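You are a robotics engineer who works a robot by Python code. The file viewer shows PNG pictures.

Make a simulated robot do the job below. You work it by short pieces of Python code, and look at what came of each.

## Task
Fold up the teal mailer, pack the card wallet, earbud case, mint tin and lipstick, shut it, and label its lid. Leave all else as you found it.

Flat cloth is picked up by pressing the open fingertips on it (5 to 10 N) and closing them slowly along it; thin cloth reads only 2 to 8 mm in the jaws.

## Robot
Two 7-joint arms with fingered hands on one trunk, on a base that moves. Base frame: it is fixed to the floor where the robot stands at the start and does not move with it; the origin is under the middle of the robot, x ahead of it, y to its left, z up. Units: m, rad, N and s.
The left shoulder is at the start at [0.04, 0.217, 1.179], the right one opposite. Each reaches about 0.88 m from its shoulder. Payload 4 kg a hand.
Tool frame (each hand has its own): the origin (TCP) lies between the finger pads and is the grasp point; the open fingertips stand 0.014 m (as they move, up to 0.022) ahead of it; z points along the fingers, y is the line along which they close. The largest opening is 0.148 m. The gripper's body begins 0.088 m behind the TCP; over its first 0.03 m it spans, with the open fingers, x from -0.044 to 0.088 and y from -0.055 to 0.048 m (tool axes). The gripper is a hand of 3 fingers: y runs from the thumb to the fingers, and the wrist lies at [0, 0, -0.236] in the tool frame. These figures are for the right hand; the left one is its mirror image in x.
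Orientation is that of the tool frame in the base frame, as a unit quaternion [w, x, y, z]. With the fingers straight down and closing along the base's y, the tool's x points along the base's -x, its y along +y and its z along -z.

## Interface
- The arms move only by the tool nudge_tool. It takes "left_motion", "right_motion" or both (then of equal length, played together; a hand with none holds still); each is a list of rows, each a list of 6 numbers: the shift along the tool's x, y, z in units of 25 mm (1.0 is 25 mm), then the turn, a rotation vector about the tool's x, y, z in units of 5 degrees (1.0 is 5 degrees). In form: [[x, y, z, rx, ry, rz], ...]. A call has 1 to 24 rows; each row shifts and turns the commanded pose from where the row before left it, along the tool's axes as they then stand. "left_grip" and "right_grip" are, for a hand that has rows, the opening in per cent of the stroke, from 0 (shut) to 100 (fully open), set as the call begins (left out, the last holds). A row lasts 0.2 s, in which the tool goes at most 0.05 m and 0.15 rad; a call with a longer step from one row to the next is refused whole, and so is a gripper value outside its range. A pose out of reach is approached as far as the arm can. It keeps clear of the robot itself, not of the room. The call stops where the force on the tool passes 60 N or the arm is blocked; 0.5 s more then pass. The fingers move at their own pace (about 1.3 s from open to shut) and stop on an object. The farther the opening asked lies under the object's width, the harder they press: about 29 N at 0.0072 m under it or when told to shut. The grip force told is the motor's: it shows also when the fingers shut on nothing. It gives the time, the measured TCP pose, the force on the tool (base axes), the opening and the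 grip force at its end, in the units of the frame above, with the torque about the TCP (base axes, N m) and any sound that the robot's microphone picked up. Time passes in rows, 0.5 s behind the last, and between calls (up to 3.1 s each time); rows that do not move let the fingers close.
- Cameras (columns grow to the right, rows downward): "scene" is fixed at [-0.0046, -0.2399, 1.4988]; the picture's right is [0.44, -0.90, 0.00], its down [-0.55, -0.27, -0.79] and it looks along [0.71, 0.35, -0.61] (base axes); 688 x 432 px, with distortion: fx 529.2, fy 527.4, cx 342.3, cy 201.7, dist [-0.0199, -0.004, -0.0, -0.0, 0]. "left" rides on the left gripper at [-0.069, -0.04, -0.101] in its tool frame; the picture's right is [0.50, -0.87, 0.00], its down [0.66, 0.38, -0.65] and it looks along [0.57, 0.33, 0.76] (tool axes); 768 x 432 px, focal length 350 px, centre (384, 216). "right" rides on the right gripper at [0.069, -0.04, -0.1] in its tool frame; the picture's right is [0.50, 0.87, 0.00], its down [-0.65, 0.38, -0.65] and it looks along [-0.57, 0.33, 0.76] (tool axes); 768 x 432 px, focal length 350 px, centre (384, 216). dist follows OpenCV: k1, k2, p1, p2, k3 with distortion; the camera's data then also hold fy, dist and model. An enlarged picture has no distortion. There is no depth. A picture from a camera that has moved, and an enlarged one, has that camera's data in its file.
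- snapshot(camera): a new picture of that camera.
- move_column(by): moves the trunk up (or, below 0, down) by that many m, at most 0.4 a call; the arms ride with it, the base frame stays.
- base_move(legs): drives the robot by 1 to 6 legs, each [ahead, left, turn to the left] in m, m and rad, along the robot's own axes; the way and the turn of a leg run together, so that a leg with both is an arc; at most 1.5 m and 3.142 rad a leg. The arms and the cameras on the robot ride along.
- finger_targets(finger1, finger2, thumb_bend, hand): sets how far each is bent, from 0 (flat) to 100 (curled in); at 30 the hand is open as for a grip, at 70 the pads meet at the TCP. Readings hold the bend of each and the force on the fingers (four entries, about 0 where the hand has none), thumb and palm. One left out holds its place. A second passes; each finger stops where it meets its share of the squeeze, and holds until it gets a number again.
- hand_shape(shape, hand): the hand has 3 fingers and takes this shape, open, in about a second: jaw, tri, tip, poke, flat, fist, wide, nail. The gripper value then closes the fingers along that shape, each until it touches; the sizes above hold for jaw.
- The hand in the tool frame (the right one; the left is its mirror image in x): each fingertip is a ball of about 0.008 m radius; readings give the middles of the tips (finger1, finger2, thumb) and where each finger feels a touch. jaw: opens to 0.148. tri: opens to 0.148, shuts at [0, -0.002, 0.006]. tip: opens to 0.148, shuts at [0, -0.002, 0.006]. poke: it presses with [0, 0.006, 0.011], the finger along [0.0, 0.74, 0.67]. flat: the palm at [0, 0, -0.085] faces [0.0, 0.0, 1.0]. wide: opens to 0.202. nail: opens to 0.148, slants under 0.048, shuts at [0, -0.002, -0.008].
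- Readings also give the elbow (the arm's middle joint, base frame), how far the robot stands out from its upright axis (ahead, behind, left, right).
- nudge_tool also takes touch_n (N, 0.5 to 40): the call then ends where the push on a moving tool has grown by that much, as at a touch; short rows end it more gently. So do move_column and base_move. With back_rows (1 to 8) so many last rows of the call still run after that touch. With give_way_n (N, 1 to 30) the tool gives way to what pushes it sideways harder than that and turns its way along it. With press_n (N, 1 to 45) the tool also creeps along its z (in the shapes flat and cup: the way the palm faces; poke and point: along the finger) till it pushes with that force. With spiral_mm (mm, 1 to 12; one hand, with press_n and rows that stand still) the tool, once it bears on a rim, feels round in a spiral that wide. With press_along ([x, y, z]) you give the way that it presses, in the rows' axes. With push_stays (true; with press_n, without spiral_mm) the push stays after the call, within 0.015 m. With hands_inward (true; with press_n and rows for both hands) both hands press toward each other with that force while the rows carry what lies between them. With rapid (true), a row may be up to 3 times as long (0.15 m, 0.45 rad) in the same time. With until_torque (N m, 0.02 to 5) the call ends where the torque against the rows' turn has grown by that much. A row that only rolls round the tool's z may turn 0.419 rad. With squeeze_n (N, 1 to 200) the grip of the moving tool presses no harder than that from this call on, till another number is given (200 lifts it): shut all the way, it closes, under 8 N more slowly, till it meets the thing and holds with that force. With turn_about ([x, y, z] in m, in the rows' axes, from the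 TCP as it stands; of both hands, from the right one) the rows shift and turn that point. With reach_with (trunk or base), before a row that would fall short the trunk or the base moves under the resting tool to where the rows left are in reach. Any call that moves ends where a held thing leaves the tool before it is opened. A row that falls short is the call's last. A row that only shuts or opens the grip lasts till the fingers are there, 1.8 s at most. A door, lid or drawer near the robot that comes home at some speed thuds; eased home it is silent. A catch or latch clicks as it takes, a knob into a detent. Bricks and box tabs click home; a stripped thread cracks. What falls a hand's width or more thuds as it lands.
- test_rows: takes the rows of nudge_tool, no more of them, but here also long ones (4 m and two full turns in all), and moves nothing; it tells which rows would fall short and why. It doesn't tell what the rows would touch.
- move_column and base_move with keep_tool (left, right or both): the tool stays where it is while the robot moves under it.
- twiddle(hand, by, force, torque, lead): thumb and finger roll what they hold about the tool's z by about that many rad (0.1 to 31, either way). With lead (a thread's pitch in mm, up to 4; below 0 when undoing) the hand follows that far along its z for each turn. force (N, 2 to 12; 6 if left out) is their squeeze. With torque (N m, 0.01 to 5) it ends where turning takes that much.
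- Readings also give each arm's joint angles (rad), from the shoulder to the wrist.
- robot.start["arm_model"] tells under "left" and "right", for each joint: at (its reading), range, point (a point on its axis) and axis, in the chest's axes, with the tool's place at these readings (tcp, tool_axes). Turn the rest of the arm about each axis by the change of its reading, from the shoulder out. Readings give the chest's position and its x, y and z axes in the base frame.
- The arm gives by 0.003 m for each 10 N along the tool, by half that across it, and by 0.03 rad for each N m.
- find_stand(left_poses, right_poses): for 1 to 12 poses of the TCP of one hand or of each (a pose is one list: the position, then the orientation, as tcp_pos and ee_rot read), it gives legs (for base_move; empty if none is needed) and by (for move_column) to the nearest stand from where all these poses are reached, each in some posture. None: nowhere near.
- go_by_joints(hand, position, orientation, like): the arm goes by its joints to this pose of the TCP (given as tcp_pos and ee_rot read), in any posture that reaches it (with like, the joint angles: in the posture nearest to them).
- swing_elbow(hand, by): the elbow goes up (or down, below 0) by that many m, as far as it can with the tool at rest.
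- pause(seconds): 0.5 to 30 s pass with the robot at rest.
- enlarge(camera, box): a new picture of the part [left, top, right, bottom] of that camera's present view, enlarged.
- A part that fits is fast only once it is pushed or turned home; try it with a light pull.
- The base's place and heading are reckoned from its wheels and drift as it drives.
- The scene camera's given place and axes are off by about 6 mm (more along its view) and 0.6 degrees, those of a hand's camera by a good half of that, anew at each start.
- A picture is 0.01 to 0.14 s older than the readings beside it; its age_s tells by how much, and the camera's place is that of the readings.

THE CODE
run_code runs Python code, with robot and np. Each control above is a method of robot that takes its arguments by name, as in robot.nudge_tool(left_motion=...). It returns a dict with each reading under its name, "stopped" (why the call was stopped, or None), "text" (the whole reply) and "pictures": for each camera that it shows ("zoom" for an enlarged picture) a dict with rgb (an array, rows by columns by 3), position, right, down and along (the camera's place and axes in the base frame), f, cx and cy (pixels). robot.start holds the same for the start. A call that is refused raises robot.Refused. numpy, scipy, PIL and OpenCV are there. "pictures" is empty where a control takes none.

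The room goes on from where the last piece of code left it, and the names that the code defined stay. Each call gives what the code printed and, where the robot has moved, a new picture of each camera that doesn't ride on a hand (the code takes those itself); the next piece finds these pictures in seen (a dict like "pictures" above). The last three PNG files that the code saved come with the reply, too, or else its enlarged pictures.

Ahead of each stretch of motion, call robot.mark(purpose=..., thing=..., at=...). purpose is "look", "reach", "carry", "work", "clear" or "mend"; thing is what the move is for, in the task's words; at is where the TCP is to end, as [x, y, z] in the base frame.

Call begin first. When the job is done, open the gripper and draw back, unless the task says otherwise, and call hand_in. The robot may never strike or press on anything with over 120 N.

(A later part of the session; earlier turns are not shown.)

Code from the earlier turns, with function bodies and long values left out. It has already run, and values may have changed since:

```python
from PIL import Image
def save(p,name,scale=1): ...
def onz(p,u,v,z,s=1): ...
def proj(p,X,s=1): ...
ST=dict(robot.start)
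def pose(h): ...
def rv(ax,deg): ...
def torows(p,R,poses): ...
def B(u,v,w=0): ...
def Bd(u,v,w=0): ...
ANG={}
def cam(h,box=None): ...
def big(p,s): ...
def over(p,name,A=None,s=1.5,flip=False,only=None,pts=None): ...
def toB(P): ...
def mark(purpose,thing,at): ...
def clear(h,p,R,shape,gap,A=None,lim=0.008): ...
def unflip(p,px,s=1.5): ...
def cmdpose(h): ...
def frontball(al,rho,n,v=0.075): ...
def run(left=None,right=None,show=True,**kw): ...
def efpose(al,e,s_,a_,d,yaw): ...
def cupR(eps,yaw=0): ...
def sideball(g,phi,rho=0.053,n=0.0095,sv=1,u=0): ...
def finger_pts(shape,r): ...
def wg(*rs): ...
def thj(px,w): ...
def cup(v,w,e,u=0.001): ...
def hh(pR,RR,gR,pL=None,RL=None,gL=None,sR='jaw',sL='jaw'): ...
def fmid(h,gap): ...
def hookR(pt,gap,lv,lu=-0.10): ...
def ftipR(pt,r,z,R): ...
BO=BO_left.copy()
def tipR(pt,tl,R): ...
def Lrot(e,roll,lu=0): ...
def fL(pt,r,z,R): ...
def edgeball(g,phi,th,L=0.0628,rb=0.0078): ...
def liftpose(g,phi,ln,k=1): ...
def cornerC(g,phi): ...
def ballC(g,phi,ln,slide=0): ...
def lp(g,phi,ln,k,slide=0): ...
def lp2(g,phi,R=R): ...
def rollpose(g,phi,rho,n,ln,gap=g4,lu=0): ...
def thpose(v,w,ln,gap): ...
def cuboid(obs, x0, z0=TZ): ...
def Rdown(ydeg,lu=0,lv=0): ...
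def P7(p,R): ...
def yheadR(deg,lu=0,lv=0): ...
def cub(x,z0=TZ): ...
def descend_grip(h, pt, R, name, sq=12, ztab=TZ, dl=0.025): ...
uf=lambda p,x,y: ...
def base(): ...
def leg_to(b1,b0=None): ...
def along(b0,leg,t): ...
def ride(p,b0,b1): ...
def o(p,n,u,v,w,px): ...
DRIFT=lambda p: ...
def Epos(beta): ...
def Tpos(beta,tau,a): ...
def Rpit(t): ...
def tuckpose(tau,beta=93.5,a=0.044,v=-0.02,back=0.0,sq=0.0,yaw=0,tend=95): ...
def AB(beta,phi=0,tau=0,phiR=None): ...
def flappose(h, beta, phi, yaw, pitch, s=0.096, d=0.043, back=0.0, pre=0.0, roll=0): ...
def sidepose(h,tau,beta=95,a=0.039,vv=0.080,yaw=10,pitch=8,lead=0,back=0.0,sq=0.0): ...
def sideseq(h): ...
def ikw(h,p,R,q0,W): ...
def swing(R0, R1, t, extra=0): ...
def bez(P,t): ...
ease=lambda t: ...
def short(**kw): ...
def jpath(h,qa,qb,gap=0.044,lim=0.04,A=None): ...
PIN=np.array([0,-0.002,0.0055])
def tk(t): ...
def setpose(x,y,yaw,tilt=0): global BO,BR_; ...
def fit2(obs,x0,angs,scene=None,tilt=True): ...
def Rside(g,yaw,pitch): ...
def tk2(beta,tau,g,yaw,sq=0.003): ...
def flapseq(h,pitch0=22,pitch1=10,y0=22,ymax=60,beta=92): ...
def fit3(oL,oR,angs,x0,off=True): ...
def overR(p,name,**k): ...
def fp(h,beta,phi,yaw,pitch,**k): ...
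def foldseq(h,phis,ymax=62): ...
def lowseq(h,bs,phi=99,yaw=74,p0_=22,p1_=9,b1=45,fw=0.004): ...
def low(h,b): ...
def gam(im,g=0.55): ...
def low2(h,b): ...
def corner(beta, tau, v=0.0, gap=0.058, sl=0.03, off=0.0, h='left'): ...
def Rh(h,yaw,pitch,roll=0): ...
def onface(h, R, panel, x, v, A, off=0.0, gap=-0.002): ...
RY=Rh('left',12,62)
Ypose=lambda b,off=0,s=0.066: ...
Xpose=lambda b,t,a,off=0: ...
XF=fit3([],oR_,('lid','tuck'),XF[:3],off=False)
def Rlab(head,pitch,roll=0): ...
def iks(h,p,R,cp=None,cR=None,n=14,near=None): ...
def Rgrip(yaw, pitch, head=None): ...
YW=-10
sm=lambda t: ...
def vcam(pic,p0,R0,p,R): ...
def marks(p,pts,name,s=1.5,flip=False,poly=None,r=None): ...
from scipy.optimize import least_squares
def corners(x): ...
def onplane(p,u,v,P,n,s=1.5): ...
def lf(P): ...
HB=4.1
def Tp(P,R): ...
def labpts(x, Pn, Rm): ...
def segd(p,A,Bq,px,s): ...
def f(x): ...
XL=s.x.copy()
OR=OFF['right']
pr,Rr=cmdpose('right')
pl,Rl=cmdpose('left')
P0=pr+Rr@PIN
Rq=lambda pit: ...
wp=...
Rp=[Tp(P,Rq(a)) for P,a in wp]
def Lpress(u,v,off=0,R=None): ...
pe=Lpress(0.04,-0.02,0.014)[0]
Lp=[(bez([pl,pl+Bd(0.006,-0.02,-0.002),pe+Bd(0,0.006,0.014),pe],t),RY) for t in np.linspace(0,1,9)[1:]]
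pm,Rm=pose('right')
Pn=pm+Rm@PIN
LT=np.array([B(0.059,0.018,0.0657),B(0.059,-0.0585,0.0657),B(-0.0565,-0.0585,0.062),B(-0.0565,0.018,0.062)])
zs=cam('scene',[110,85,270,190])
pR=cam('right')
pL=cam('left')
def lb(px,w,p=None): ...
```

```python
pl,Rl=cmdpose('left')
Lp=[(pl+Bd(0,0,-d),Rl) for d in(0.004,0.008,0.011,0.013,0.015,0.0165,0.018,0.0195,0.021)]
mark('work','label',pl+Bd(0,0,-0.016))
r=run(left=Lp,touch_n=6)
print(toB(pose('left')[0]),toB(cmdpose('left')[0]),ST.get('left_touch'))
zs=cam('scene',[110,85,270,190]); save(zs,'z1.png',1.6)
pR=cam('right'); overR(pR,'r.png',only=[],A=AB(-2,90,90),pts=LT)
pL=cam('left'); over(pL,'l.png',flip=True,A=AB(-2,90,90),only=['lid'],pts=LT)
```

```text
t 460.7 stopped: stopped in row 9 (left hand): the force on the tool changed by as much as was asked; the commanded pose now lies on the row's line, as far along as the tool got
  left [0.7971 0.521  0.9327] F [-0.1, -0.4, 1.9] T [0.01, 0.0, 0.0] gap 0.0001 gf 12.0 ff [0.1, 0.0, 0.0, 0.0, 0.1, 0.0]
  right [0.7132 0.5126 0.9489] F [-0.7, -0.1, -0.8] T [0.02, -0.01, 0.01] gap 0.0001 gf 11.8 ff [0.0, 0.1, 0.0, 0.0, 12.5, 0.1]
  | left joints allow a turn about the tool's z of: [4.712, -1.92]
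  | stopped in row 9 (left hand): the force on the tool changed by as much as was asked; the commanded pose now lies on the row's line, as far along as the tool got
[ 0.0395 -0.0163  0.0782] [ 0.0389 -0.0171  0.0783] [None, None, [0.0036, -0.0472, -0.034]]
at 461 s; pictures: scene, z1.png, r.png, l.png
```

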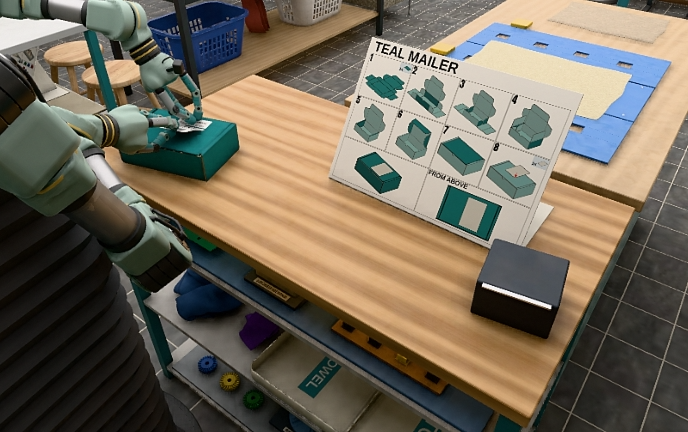

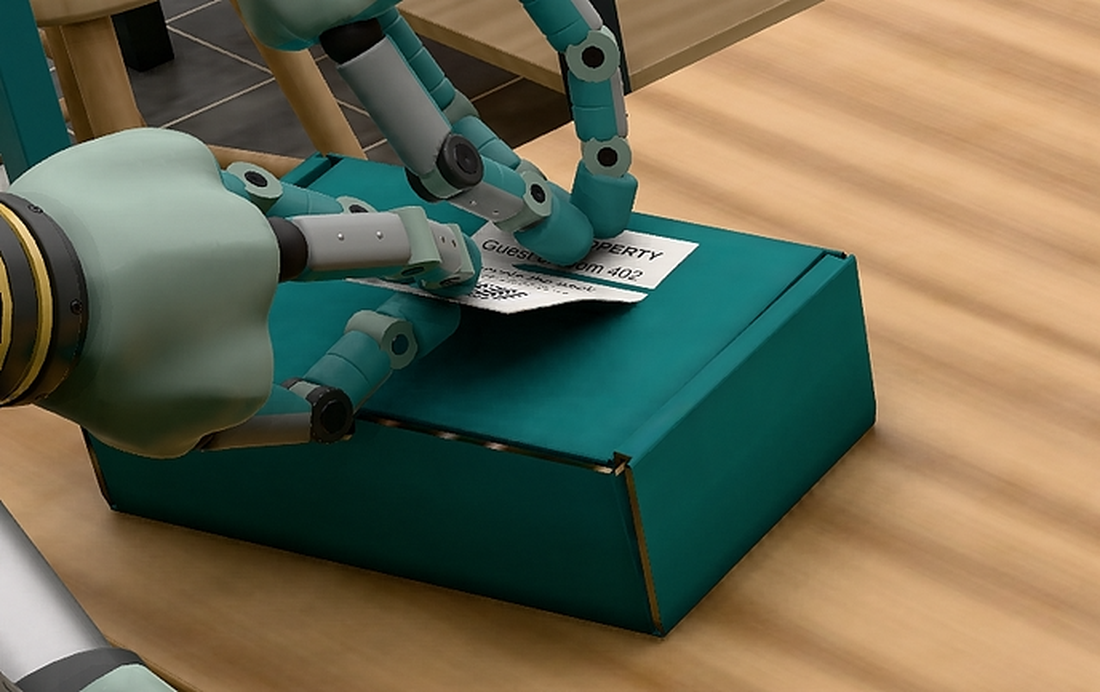

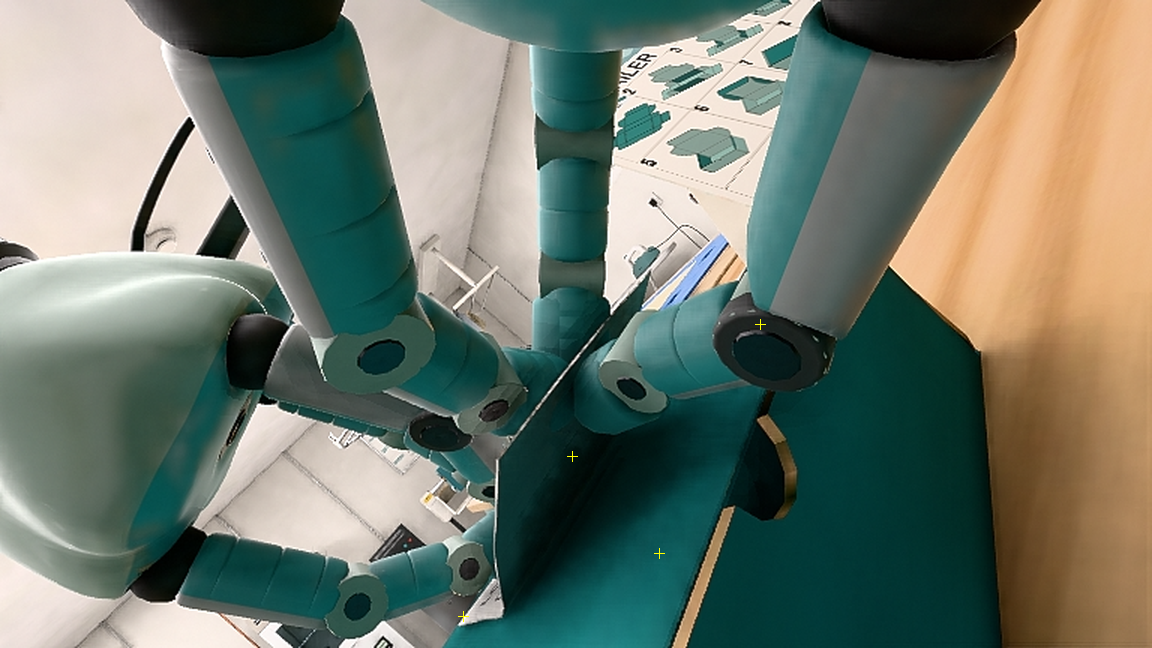

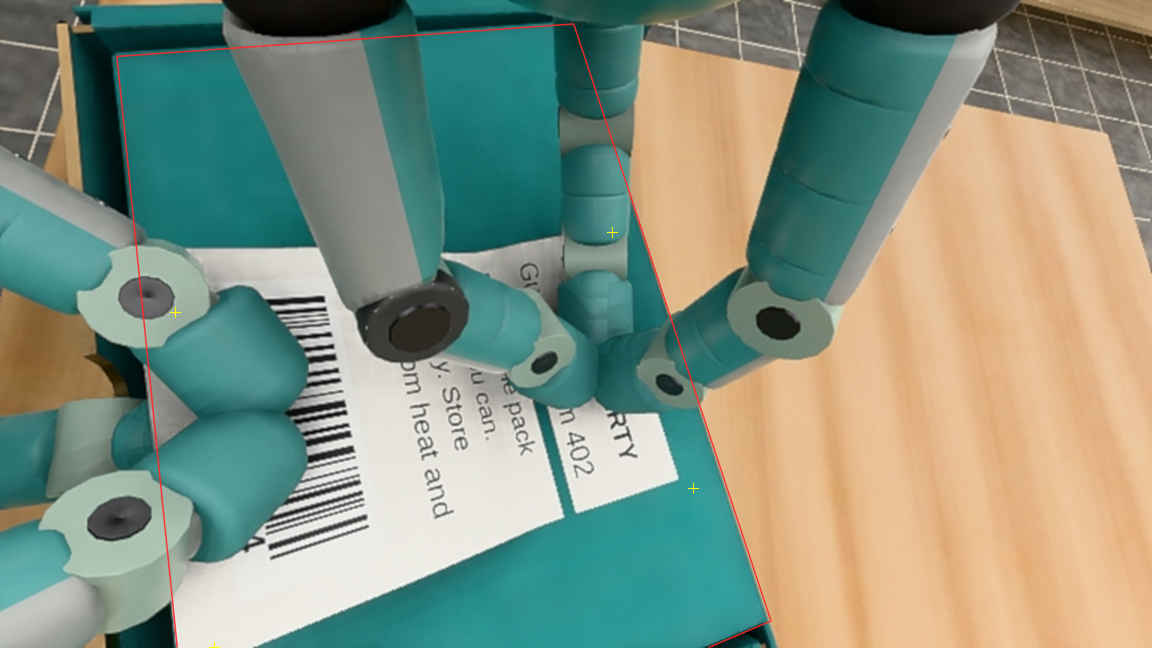

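```python
pl,Rl=cmdpose('left'); pr,Rr=cmdpose('right')
dl_=[0.001,0.002,0.003]
r=None
Lp=[(pl+Bd(0,0,-d),Rl) for d in dl_+[0.003]*8]
offs=[(0,0,0.0005),(0,0,0.001),(0,0,0.002),(0,0,0.0025),(-0.002,0,0.003),(-0.007,0,0.0035),(-0.014,0,0.0045),(-0.023,-0.001,0.005),(-0.033,-0.003,0.004),(-0.043,-0.006,0.001),(-0.05,-0.01,-0.003)]
Rp=[(pr+Bd(*o_),Rr) for o_ in offs]
print(short(left_motion=torows(pl,Rl,Lp),right_motion=torows(pr,Rr,Rp)))
for p,R in Rp: print(toB(p-OR).round(3),clear('right',p-OR,R,'jaw',0.009,A=AB(-2,90,90),lim=0.012))
```

```text
ok
[-0.042 -0.015  0.094] ['front/th.mid 3', 'lid/th.mid0 6', 'tuck/th.mid0 7']
[-0.042 -0.015  0.094] ['front/th.mid 3', 'lid/th.mid0 6', 'tuck/th.mid0 8']
[-0.042 -0.015  0.095] ['front/th.mid 4', 'lid/th.mid0 7', 'tuck/th.mid0 8']
[-0.042 -0.015  0.096] ['front/th.mid 5', 'lid/th.mid0 8', 'tuck/th.mid0 9']
[-0.044 -0.015  0.096] ['front/th.mid 6', 'lid/th.mid0 9', 'tuck/th.mid0 10']
[-0.049 -0.015  0.097] ['front/th.mid 7', 'lid/th.tip 10', 'tuck/th.tip 11']
[-0.056 -0.015  0.098] ['front/th.mid0 9']
[-0.065 -0.016  0.098] ['front/th.tip 11']
[-0.075 -0.018  0.097] []
[-0.085 -0.021  0.094] ['front/th.tip0 12']
[-0.092 -0.025  0.09 ] []
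at 461 s; pictures: scene
```

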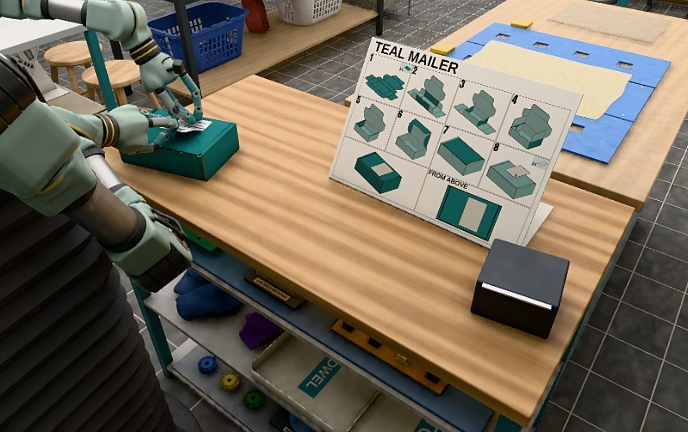

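```python
mark('clear','label',Rp[-1][0])
r=run(left=Lp,right=Rp,right_grip=6)
print(toB(pose('left')[0]),ST['right_joint angles'],ST['right_fingertips'],ST.get('right_touch'))
zs=cam('scene',[110,85,270,190]); save(zs,'z1.png',1.6)
pR=cam('right'); overR(pR,'r.png',only=[],A=AB(-2,90,90),pts=LT)
pL=cam('left'); over(pL,'l.png',flip=True,A=AB(-2,90,90),only=['lid'],pts=LT)
```

```text
t 463.4 stopped: None
  left [0.7968 0.521  0.9322] F [-0.2, -0.4, 6.4] T [-0.01, 0.02, -0.05] gap 0.0001 gf 12.4 ff [0.0, 0.1, 0.0, 0.1, 0.0, 0.1]
  right [0.6638 0.5    0.9446] F [-0.6, -0.1, -0.4] T [-0.02, 0.02, -0.01] gap 0.0084 gf 0.0 ff [0.0, 0.0, 0.1, 0.0, 0.5, 0.0]
  | left joints allow a turn about the tool's z of: [4.712, -1.92]
  | right joints allow a turn about the tool's z of: [0.175, -5.76]
[ 0.0392 -0.0163  0.0777] [0.288, 0.145, -1.18, 2.217, -0.038, -2.058, 1.599] [[0.0102, 0.0079, 0.0059], [-0.0107, 0.0056, 0.0056], [-0.0001, -0.0111, 0.0048]] [None, None, [0.0002, -0.0042, 0.0038]]
at 463 s; pictures: scene, z1.png, r.png, l.png
```

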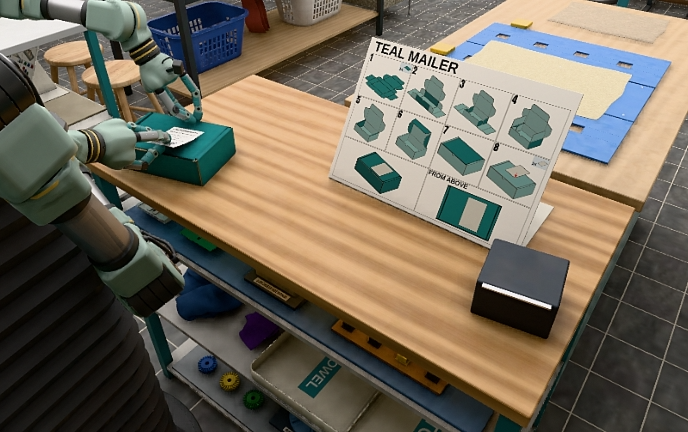

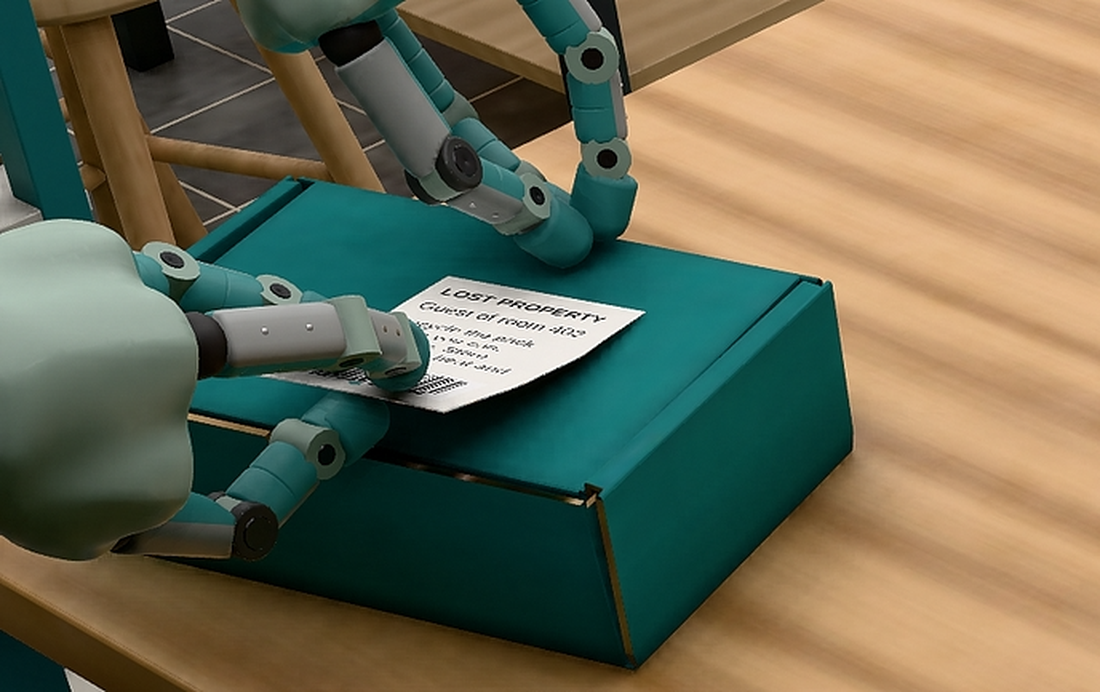

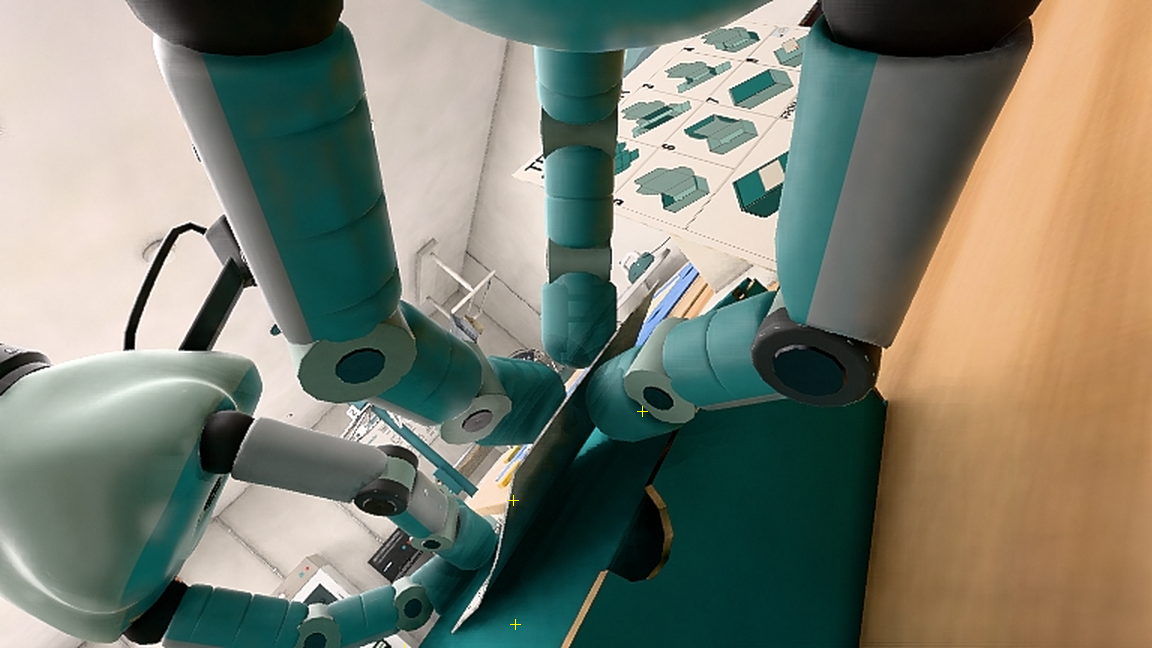

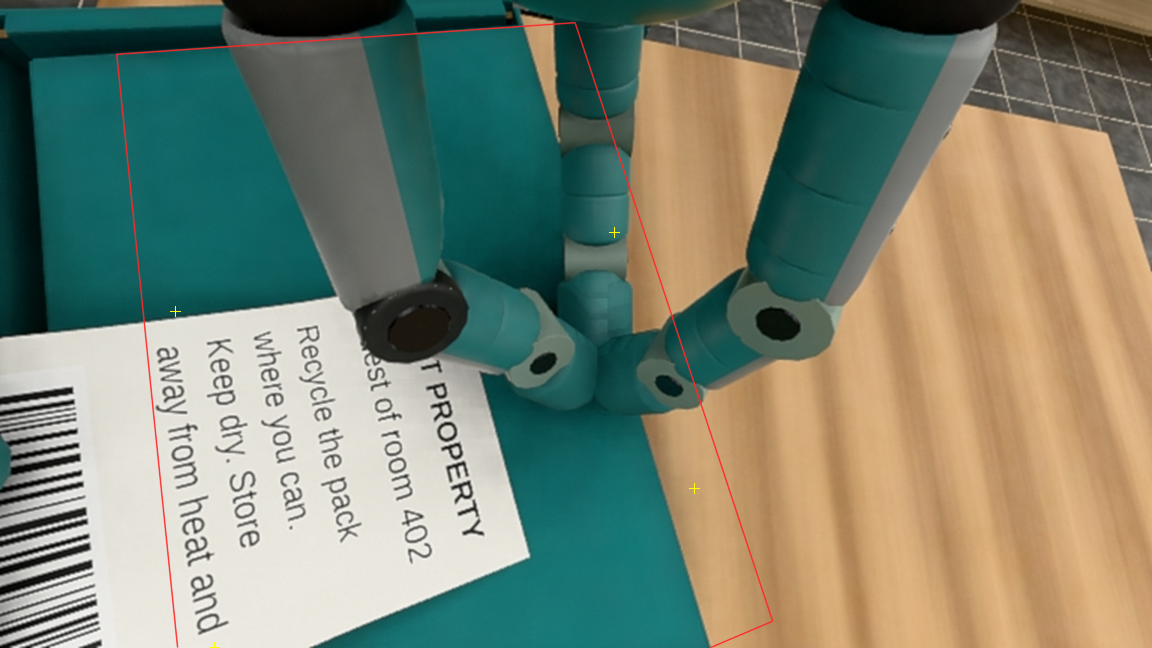

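```python
zr=cam('right',[300,0,520,270]); im=big(zr,1.6)[::-1,::-1]; Image.fromarray(np.ascontiguousarray(im)).save('r.png')
zr2=cam('right',[335,130,425,220]); im=big(zr2,1.6)[::-1,::-1]; Image.fromarray(np.ascontiguousarray(im)).save('r2.png')
zs=cam('scene',[135,115,215,170]); save(zs,'z1.png',1.6)
print(r['text'])
```

```text
t: 463.4
left_tcp_pos: [0.7968, 0.521, 0.9322]
left_ee_rot: [0.189, 0.59, 0.771, -0.148]
left_contact_force: [-0.2, -0.4, 6.4]
left_wrist_torque: [-0.01, 0.02, -0.05]
left_finger_gap: 0.0001
left_finger_force: 12.4
left_shape: wide
left_bend: [70.0, 71.0, 70.0]
left_finger forces: [0.0, 0.1, 0.0, 0.1, 0.0, 0.1]
left_fingertips: [[-0.0054, 0.0025, 0.0053], [0.0054, 0.0029, 0.0056], [-0.0003, -0.006, 0.0064]]
left_joint angles: [1.41, 0.492, -1.703, 1.587, 1.759, -1.033, 1.726]
left_elbow: [0.6427, 0.8725, 1.204]
right_tcp_pos: [0.6638, 0.5, 0.9446]
right_ee_rot: [0.412, 0.608, 0.583, 0.348]
right_contact_force: [-0.6, -0.1, -0.4]
right_wrist_torque: [-0.02, 0.02, -0.01]
right_finger_gap: 0.0084
right_finger_force: 0.0
right_shape: jaw
right_bend: [68.0, 68.0, 68.0]
right_finger forces: [0.0, 0.0, 0.1, 0.0, 0.5, 0.0]
right_fingertips: [[0.0102, 0.0079, 0.0059], [-0.0107, 0.0056, 0.0056], [-0.0001, -0.0111, 0.0048]]
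right_touch: [-, -, [0.0002, -0.0042, 0.0038]]
right_joint angles: [0.288, 0.145, -1.18, 2.217, -0.038, -2.058, 1.599]
right_elbow: [0.3719, 0.2896, 0.9139]
left joints allow a turn about the tool's z of: [4.712, -1.92]
right joints allow a turn about the tool's z of: [0.175, -5.76]
trunk travel left (down, up): [-0.431, 0.074]
robot x, y, heading: [0.2391, 0.5441, -0.099]
stands out: [0.595, 0.276, 0.433, 0.318]
chest position: [0.2426, 0.5433, 1.2611]
chest axes: [[0.9956, -0.0937, -0.003], [0.0937, 0.9956, -0.0006], [0.003, 0.0003, 1.0]]
at 463 s; pictures: r.png, r2.png, z1.png
```

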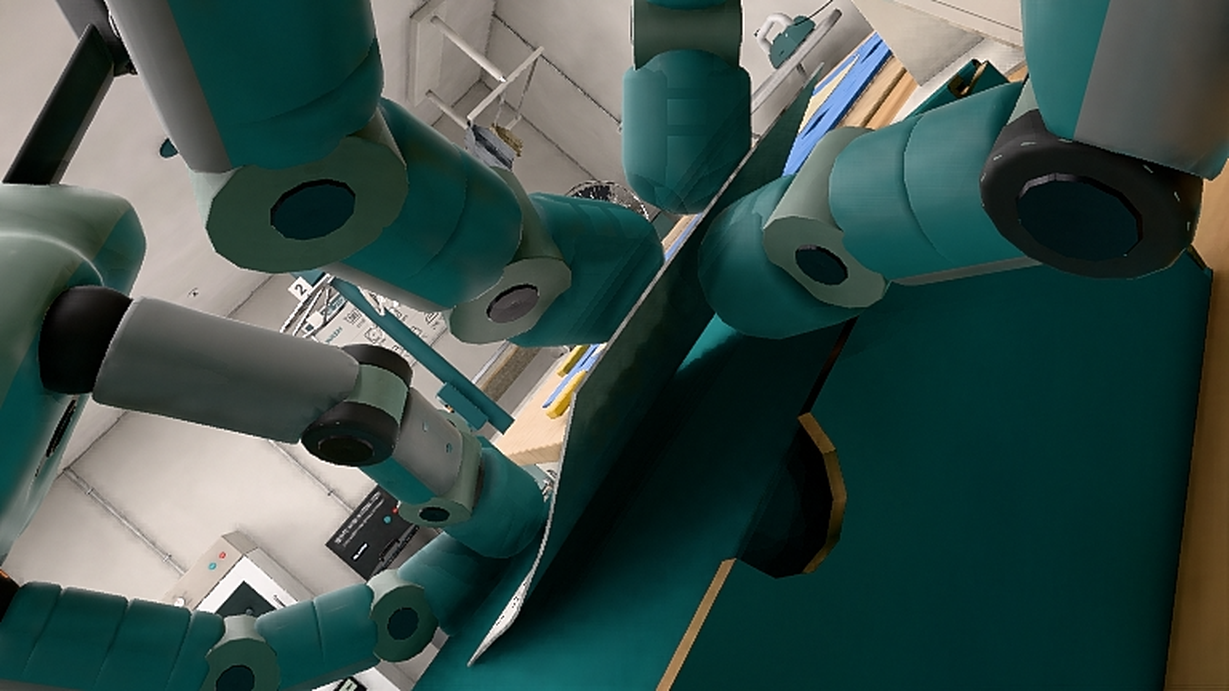

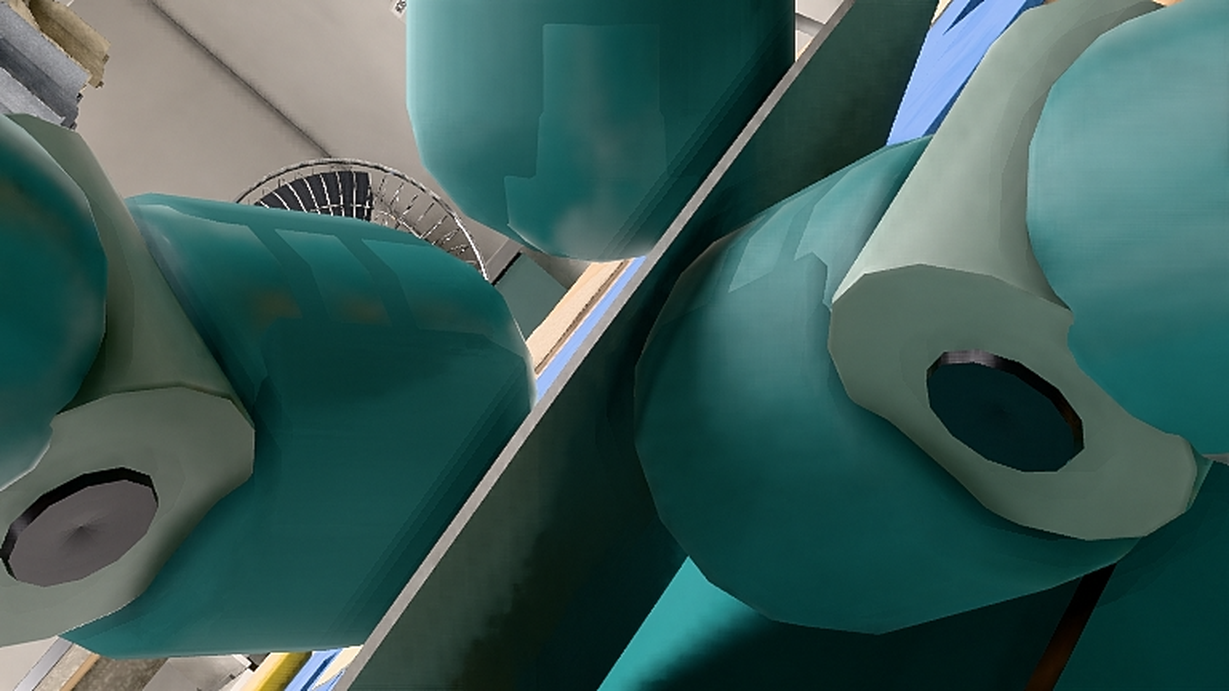

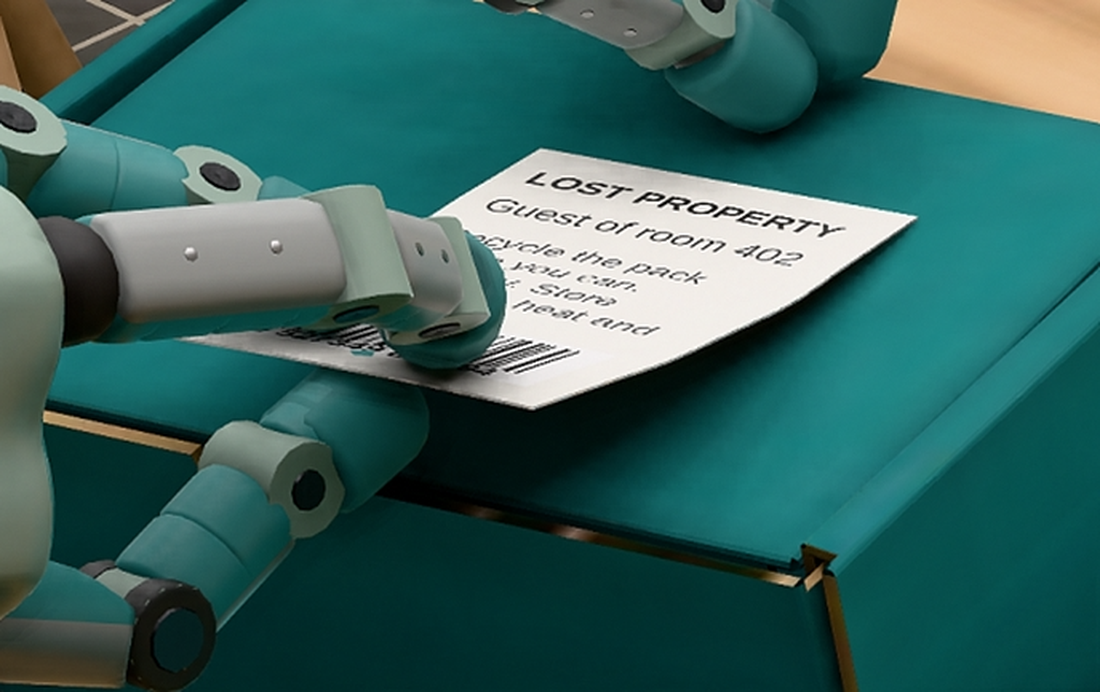

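```python
pm,Rm=pose('right'); Pn=pm+Rm@PIN
oR_=[((0,0),(574,394)),((0,1),(824,62)),((3,0),(468,666))]
oS_=[((0,0),(183,339)),((0,1),(535,408)),((3,0),(541,149)),((3,1),(917,217))]
oL_=[((3,1),(529,556))]
def f(x):
    Q=labpts(x,Pn,Rm); r=[]
    for ij,px in oR_: r+=list(proj(zr,Q[ij][None],1.6)[0]-unflip(zr,px,1.6))
    for ij,px in oS_: r+=list(0.5*(proj(zs,Q[ij][None]+x[8:11],1.6)[0]-px))
    for ij,px in oL_: r+=list(0.7*(proj(pL,Q[ij][None]-OR,1.5)[0]-unflip(pL,px,1.5)))
    r+=[segd(zr,Q[0,0],Q[1,0],unflip(zr,(560,480),1.6),1.6),segd(zr,Q[1,0],Q[2,0],unflip(zr,(535,580),1.6),1.6),segd(zr,Q[2,0],Q[3,0],unflip(zr,(505,626),1.6),1.6)]
    return np.r_[r,x[8:11]/0.005]
s=least_squares(f,XL,x_scale=[.001]*3+[1]*5+[.001]*3); XL2=s.x.copy(); print(XL.round(4)); print(XL2.round(4),s.fun.round(1))
Q=labpts(XL2,Pn,Rm).reshape(-1,3); print(toB(Q-OR).round(4)); print('pinch',toB(Pn-OR))
print('lid front left',lb((31,60),0.0613),'front',lb((46,330),0.0613),'left edge',lb((225,49),0.063),lb((520,28),0.0657),'back edge',lb((525,32),0.0659),lb((642,420),0.0659),lb((709,645),0.0659))
print(XF,ANG)
```

```text
[-0.0127 -0.0025  0.0005 -0.2967 -2.3147 -1.0162 17.1575  3.2291  0.0015  0.0186 -0.0047]
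[-0.0113 -0.0014 -0.0022  0.664  -4.369  -1.5177 -9.0658 -5.2348  0.0253  0.043  -0.0268] [ -1.6   0.7   0.5   1.4   5.1  -2.  -13.1  -5.    2.6   0.6  10.2   1.7   1.6   3.   -3.3   0.4   2.7  -1.3   1.1   5.1   8.6  -5.4]
[[-0.1007  0.0114  0.0879]
 [-0.0986 -0.0651  0.0882]
 [-0.0647  0.0123  0.0744]
 [-0.0626 -0.0641  0.0746]
 [-0.027   0.0133  0.0667]
 [-0.0249 -0.0631  0.0669]
 [ 0.0113  0.0144  0.0625]
 [ 0.0134 -0.0621  0.0627]]
pinch [-0.0885 -0.0254  0.0852]
lid front left [-0.0821  0.0935  0.0613] front [-0.0823  0.0188  0.0613] left edge [-0.0368  0.0925  0.063 ] [0.0493 0.0929 0.0657] back edge [0.0505 0.0911 0.0659] [ 0.0502 -0.0377  0.0659] [ 0.0499 -0.095   0.0659]
[ 0.7565  0.5344  4.1169 -0.     -0.     -0.     44.4047 77.2872] {'ebL': 90, 'back': 89, 'lid': 44.40472530291636, 'ebR': 90, 'dL': 90, 'front': 85.14096736179101, 'efL': 90, 'efR': 90, 'oL': 90, 'sL': 90, 'iL': 90, 'dR': 90, 'oR': 90, 'sR': 90, 'iR': 90, 'tuck': 77.28716729381028}
at 463 s; pictures: none, as the robot has not moved
```

```python
BOold=BO.copy(); nb=B(-0.0188,-0.0015,0); setpose(nb[0],nb[1],4.1); print(BO)
ANG.update(AB(-2,90,90))
LT=np.array([B(0.0575,0.018,0.0657),B(0.0575,-0.058,0.0657),B(-0.0575,-0.058,0.062),B(-0.0575,0.018,0.062)])
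pl,Rl=cmdpose('left'); pr,Rr=cmdpose('right'); P0=pr+Rr@PIN; print(toB(P0-OR),toB(pl))
Rq=lambda pit,dy=0.0: rv(Bd(1,0,0),0.8)@Rgrip(YW,pit,HB+dy)
Pt=B(-0.0365,-0.0195,0.111)+OR
Rp=[(pr,Rr)]*3+[Tp(bez([P0,P0+Bd(0,0,0.018),Pt+Bd(-0.015,0,0.002),Pt],t),Rq(25-15*min(1,t*1.25),0.3-0.3*t)) for t in np.linspace(0,1,8)[1:]]
pe=Lpress(0.039,-0.02,0.028)[0]
Lp=[(bez([pl,pl+Bd(0,0,0.012),pe+Bd(0.008,0,0),pe],min(1,t*1.3)),RY) for t in np.linspace(0,1,11)[1:]]
print(short(left_motion=torows(pl,Rl,Lp),right_motion=torows(pr,Rr,Rp)))
wp=[(Pt+Bd(0,0,-0.007),10),(Pt+Bd(-0.0005,0,-0.012),13),(Pt+Bd(-0.0025,0,-0.018),21),(Pt+Bd(-0.0035,0,-0.022),26),(Pt+Bd(-0.0035,0,-0.012),26),(Pt+Bd(-0.035,0,-0.012),26)]
print(short(right_motion=torows(pr,Rr,Rp+[Tp(P,Rq(a)) for P,a in wp])))
for (p,R),(p2,R2) in zip(Rp,Lp):
    Q=toB(labpts(XL,p+R@PIN,R).reshape(-1,3)-OR)
    print(toB(p+R@PIN-OR).round(3),Q[6].round(3),toB(p2).round(3),clear('right',p-OR,R,'jaw',0.0,lim=0.012),hh(p-OR,R,0.0,p2,R2,0.0))
```

```text
[0.7379 0.5316 0.8545]
[-0.0688 -0.0253  0.0858] [ 0.0573 -0.0157  0.0749]
ok
ok
[-0.069 -0.025  0.086] [0.013 0.011 0.026] [ 0.057 -0.016  0.08 ] ['front/th.tip 9', 'lid/th.tip0 12'] L.th.prox0/R.f1.tip0 63
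[-0.069 -0.025  0.086] [0.013 0.011 0.026] [ 0.055 -0.016  0.086] ['front/th.tip 9', 'lid/th.tip0 12'] L.th.prox0/R.f1.tip0 64
[-0.069 -0.025  0.086] [0.013 0.011 0.026] [ 0.053 -0.016  0.091] ['front/th.tip 9', 'lid/th.tip0 12'] L.th.prox0/R.f1.tip0 64
[-0.068 -0.025  0.093] [0.017 0.011 0.037] [ 0.05  -0.016  0.097] [] L.th.prox0/R.f1.tip0 60
[-0.065 -0.024  0.099] [0.022 0.012 0.047] [ 0.046 -0.017  0.102] [] L.th.prox0/R.f1.tip0 54
[-0.061 -0.023  0.104] [0.029 0.013 0.056] [ 0.043 -0.017  0.106] [] L.th.prox0/R.f1.tip0 47
[-0.056 -0.022  0.108] [0.036 0.014 0.064] [ 0.039 -0.017  0.108] [] L.th.prox0/R.f1.tip0 39
[-0.049 -0.021  0.11 ] [0.044 0.015 0.07 ] [ 0.037 -0.017  0.109] [] L.th.prox0/R.f1.tip0 31
[-0.043 -0.02   0.111] [0.052 0.016 0.074] [ 0.037 -0.017  0.109] [] L.th.prox0/R.f1.tip0 25
[-0.037 -0.019  0.111] [0.058 0.016 0.074] [ 0.037 -0.017  0.109] ['front/th.mid 12'] L.th.mid/R.f1.tip0 21
at 463 s; pictures: scene
```

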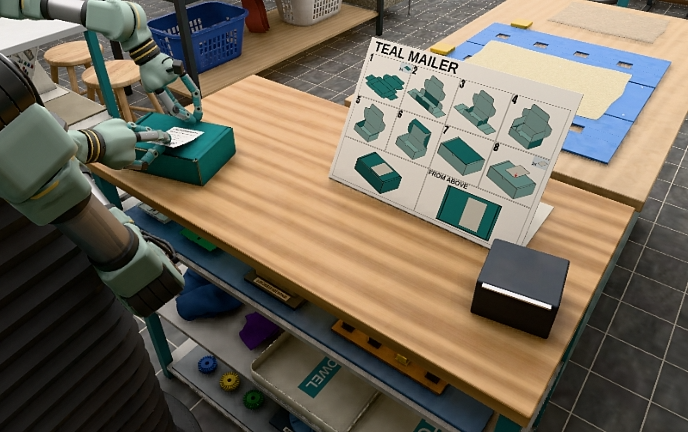

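```python
Rp=[(pr,Rr)]*3+[Tp(bez([P0,P0+Bd(0,0,0.025),P0+Bd(-0.004,0,0.032),Pt+Bd(-0.012,0,0.003),Pt],t),Rq(25-15*min(1,t*2.2),0.3-0.6*t)) for t in np.linspace(0,1,9)[1:]]
Lp=[(bez([pl,pl+Bd(0,0,0.012),pe+Bd(0.008,0,0),pe],min(1,t*1.3)),RY) for t in np.linspace(0,1,12)[1:]]
print(short(left_motion=torows(pl,Rl,Lp),right_motion=torows(pr,Rr,Rp)))
print([toB(labpts(XL,p+R@PIN,R)[3,0]-OR).round(3).tolist() for p,R in Rp[2:]])
mark('mend','label',Rp[-1][0])
# the squeeze setting goes with the right hand's rows
r=run(left=Lp,right=Rp,right_grip=0,squeeze_n=8)
print(ST['right_joint angles'],ST['right_fingertips'],ST.get('right_touch'))
pm,Rm=pose('right'); Pn=pm+Rm@PIN; Q=labpts(XL,Pn,Rm).reshape(-1,3); print(toB(Q-OR).round(4))
zs=cam('scene',[110,85,270,190]); save(zs,'z1.png',1.6)
pR=cam('right'); overR(pR,'r.png',only=['lid','front'],pts=Q-OR)
pL=cam('left'); over(pL,'l.png',flip=True,only=['lid'],pts=Q-OR)
```

```text
ok
[[0.013, 0.011, 0.026], [0.017, 0.011, 0.043], [0.021, 0.011, 0.057], [0.026, 0.011, 0.068], [0.032, 0.012, 0.076], [0.037, 0.013, 0.077], [0.044, 0.014, 0.077], [0.051, 0.015, 0.076], [0.058, 0.015, 0.074]]
t 466.2 stopped: None
  left [0.7762 0.5162 0.9636] F [-0.2, -0.1, -0.5] T [0.02, 0.0, -0.03] gap 0.0001 gf 7.6 ff [0.0, 0.0, 0.1, 0.0, 0.0, 0.0]
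  right [0.695  0.5081 0.9693] F [0.6, -0.1, -0.2] T [-0.01, 0.01, 0.02] gap 0.004 gf 8.6 ff [0.0, 0.0, 0.0, 0.0, 5.4, 0.0]
  | left joints allow a turn about the tool's z of: [4.887, -1.222]
  | right joints allow a turn about the tool's z of: [0.524, -5.934]
[0.38, 0.178, -1.299, 2.084, -0.314, -1.902, 1.752] [[0.0064, 0.0037, 0.0045], [-0.0061, 0.0015, 0.005], [-0.0006, -0.0103, 0.0042]] [None, None, [0.0002, -0.0036, 0.0048]]
[[-0.0491  0.0177  0.1137]
 [-0.0499 -0.0588  0.1139]
 [-0.011   0.0173  0.1084]
 [-0.0118 -0.0592  0.1086]
 [ 0.0239  0.0169  0.0921]
 [ 0.023  -0.0596  0.0923]
 [ 0.0578  0.0165  0.0738]
 [ 0.0569 -0.06    0.074 ]]
at 466 s; pictures: scene, z1.png, r.png, l.png
```

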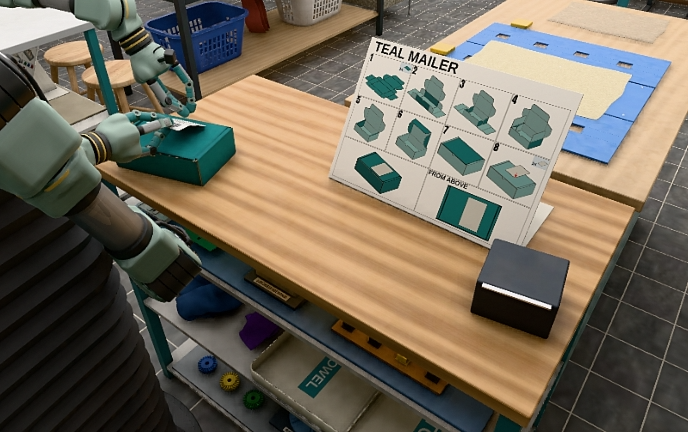

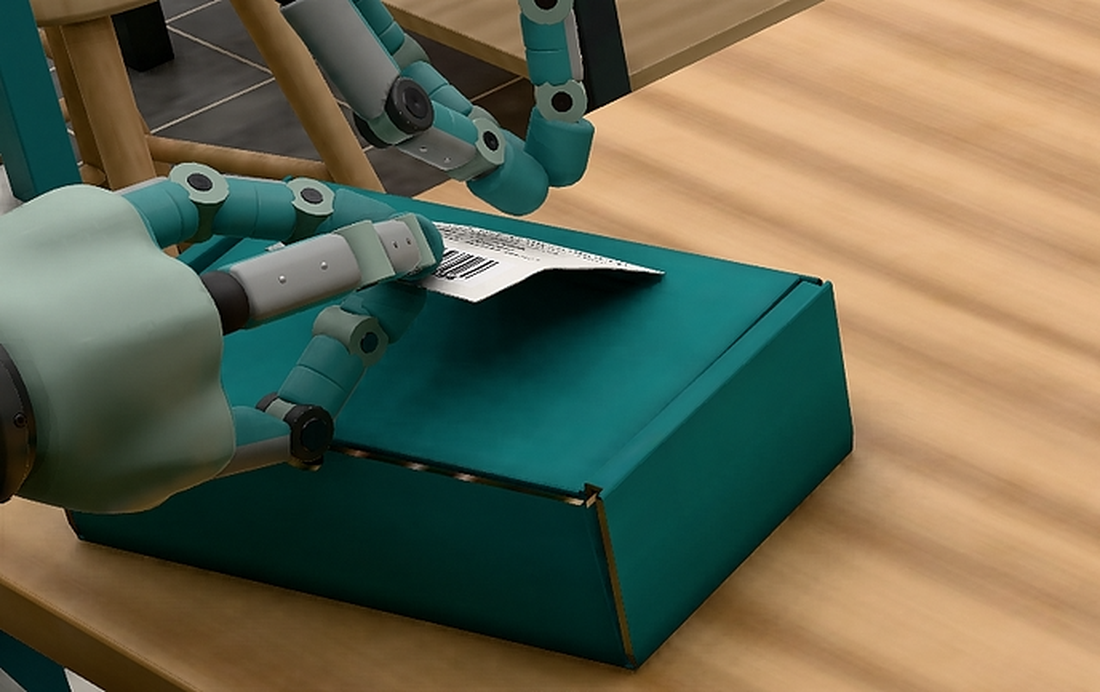

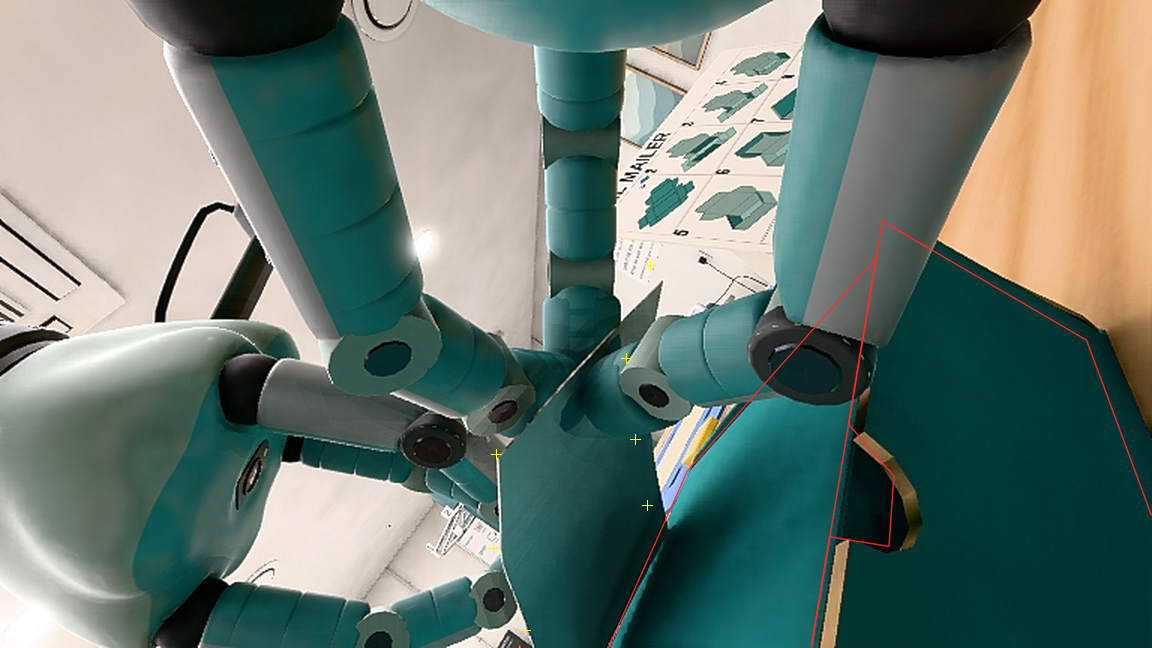

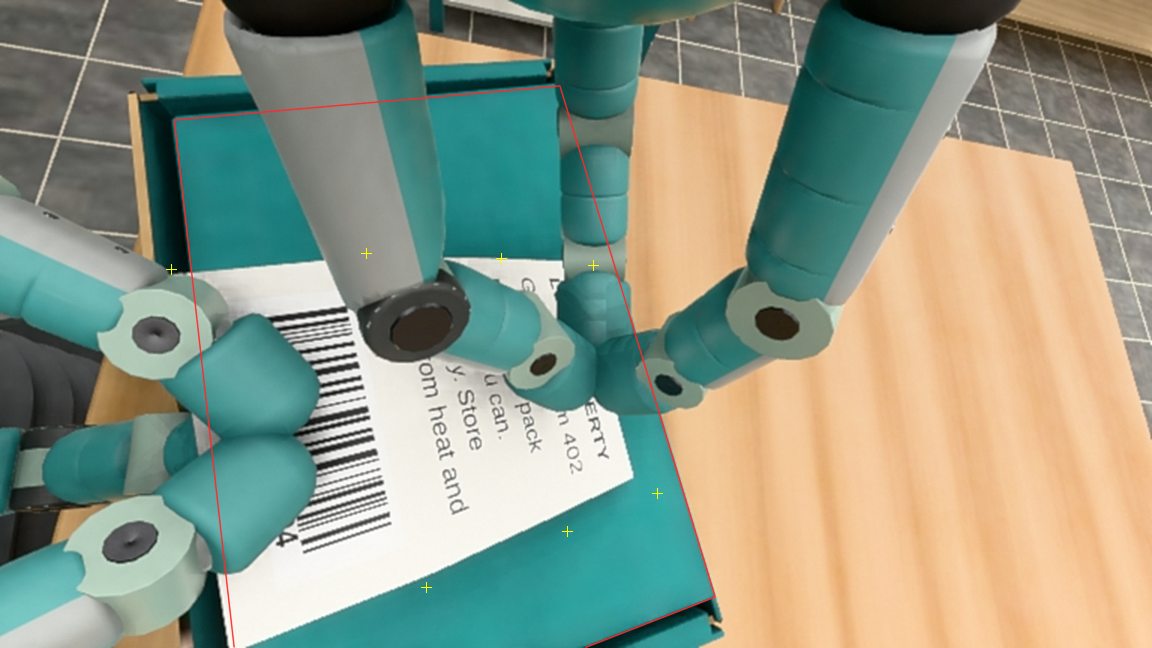

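```python
zr=cam('right',[290,0,510,270]); im=big(zr,1.6)[::-1,::-1]; Image.fromarray(np.ascontiguousarray(im)).save('r.png')
oR_=[((0,0),(499,458)),((0,1),(662,281)),((3,1),(668,518))]
oL_=[((3,1),(633,478))]
def f(x):
    Q=labpts(x,Pn,Rm); r=[]
    for ij,px in oR_: r+=list(proj(pR,Q[ij][None],1.5)[0]-unflip(pR,px,1.5))
    for ij,px in oL_: r+=list(proj(pL,Q[ij][None]+x[8:11],1.5)[0]-unflip(pL,px,1.5))
    Ql=Q+x[8:11]
    for (a,b),px in[(((0,0),(1,0)),(192,272)),(((0,0),(1,0)),(322,261)),(((1,0),(2,0)),(445,257)),(((2,0),(3,0)),(560,261)),(((0,1),(1,1)),(245,647)),(((0,1),(1,1)),(400,584)),(((1,1),(2,1)),(500,540)),(((2,1),(3,1)),(600,493)),(((3,0),(3,1)),(613,413)),(((0,0),(0,1)),(221,580)),(((0,0),(0,1)),(230,640))]:
        r.append(segd(pL,Ql[a],Ql[b],unflip(pL,px,1.5),1.5))
    for (a,b),px in[(((0,0),(1,0)),(501,540)),(((1,0),(2,0)),(533,645)),(((3,0),(3,1)),(608,645)),(((2,1),(3,1)),(655,460))]:
        r.append(segd(pR,Q[a],Q[b],unflip(pR,px,1.5),1.5))
    return np.r_[r,(x[8:11]+OR)/0.001]
s=least_squares(f,np.r_[XL[:8],-OR],x_scale=[.001]*3+[1]*5+[.001]*3); XL3=s.x.copy(); print(XL3.round(4),s.fun.round(1))
Q=labpts(XL3,Pn,Rm).reshape(-1,3); print(toB(Q+XL3[8:11]).round(4)); print('pinch',toB(Pn-OR))
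print('lid back right',lb((716,599),0.0659),'front left',lb((175,118),0.0613),lb((552,84),0.0657),'back edge',lb((660,415),0.0659))
```

```text
[-0.0099 -0.0037 -0.0018  1.1345 -0.0165  2.0364 18.6426  4.2433  0.0006  0.0044 -0.0028] [-1.6  2.3  0.1  1.9 -0.3 -8.5 -0.4 -1.4  0.5  1.3 -0.8 -2.6  4.3 -0.6 -1.7 -2.2  2.3 -0.  -0.7 -1.3  1.8  0.7 -2.3 -1.6  1.1 -2.1]
[[-0.0488  0.0177  0.1111]
 [-0.0484 -0.0587  0.1069]
 [-0.0109  0.0182  0.1043]
 [-0.0105 -0.0582  0.1001]
 [ 0.0228  0.0194  0.0857]
 [ 0.0232 -0.057   0.0815]
 [ 0.055   0.0207  0.0647]
 [ 0.0554 -0.0556  0.0605]]
pinch [-0.0371 -0.0181  0.1111]
lid back right [ 0.0691 -0.0969  0.0659] front left [-0.0632  0.0952  0.0613] [0.0661 0.0958 0.0657] back edge [ 0.069  -0.0378  0.0659]
at 466 s; pictures: r.png
```

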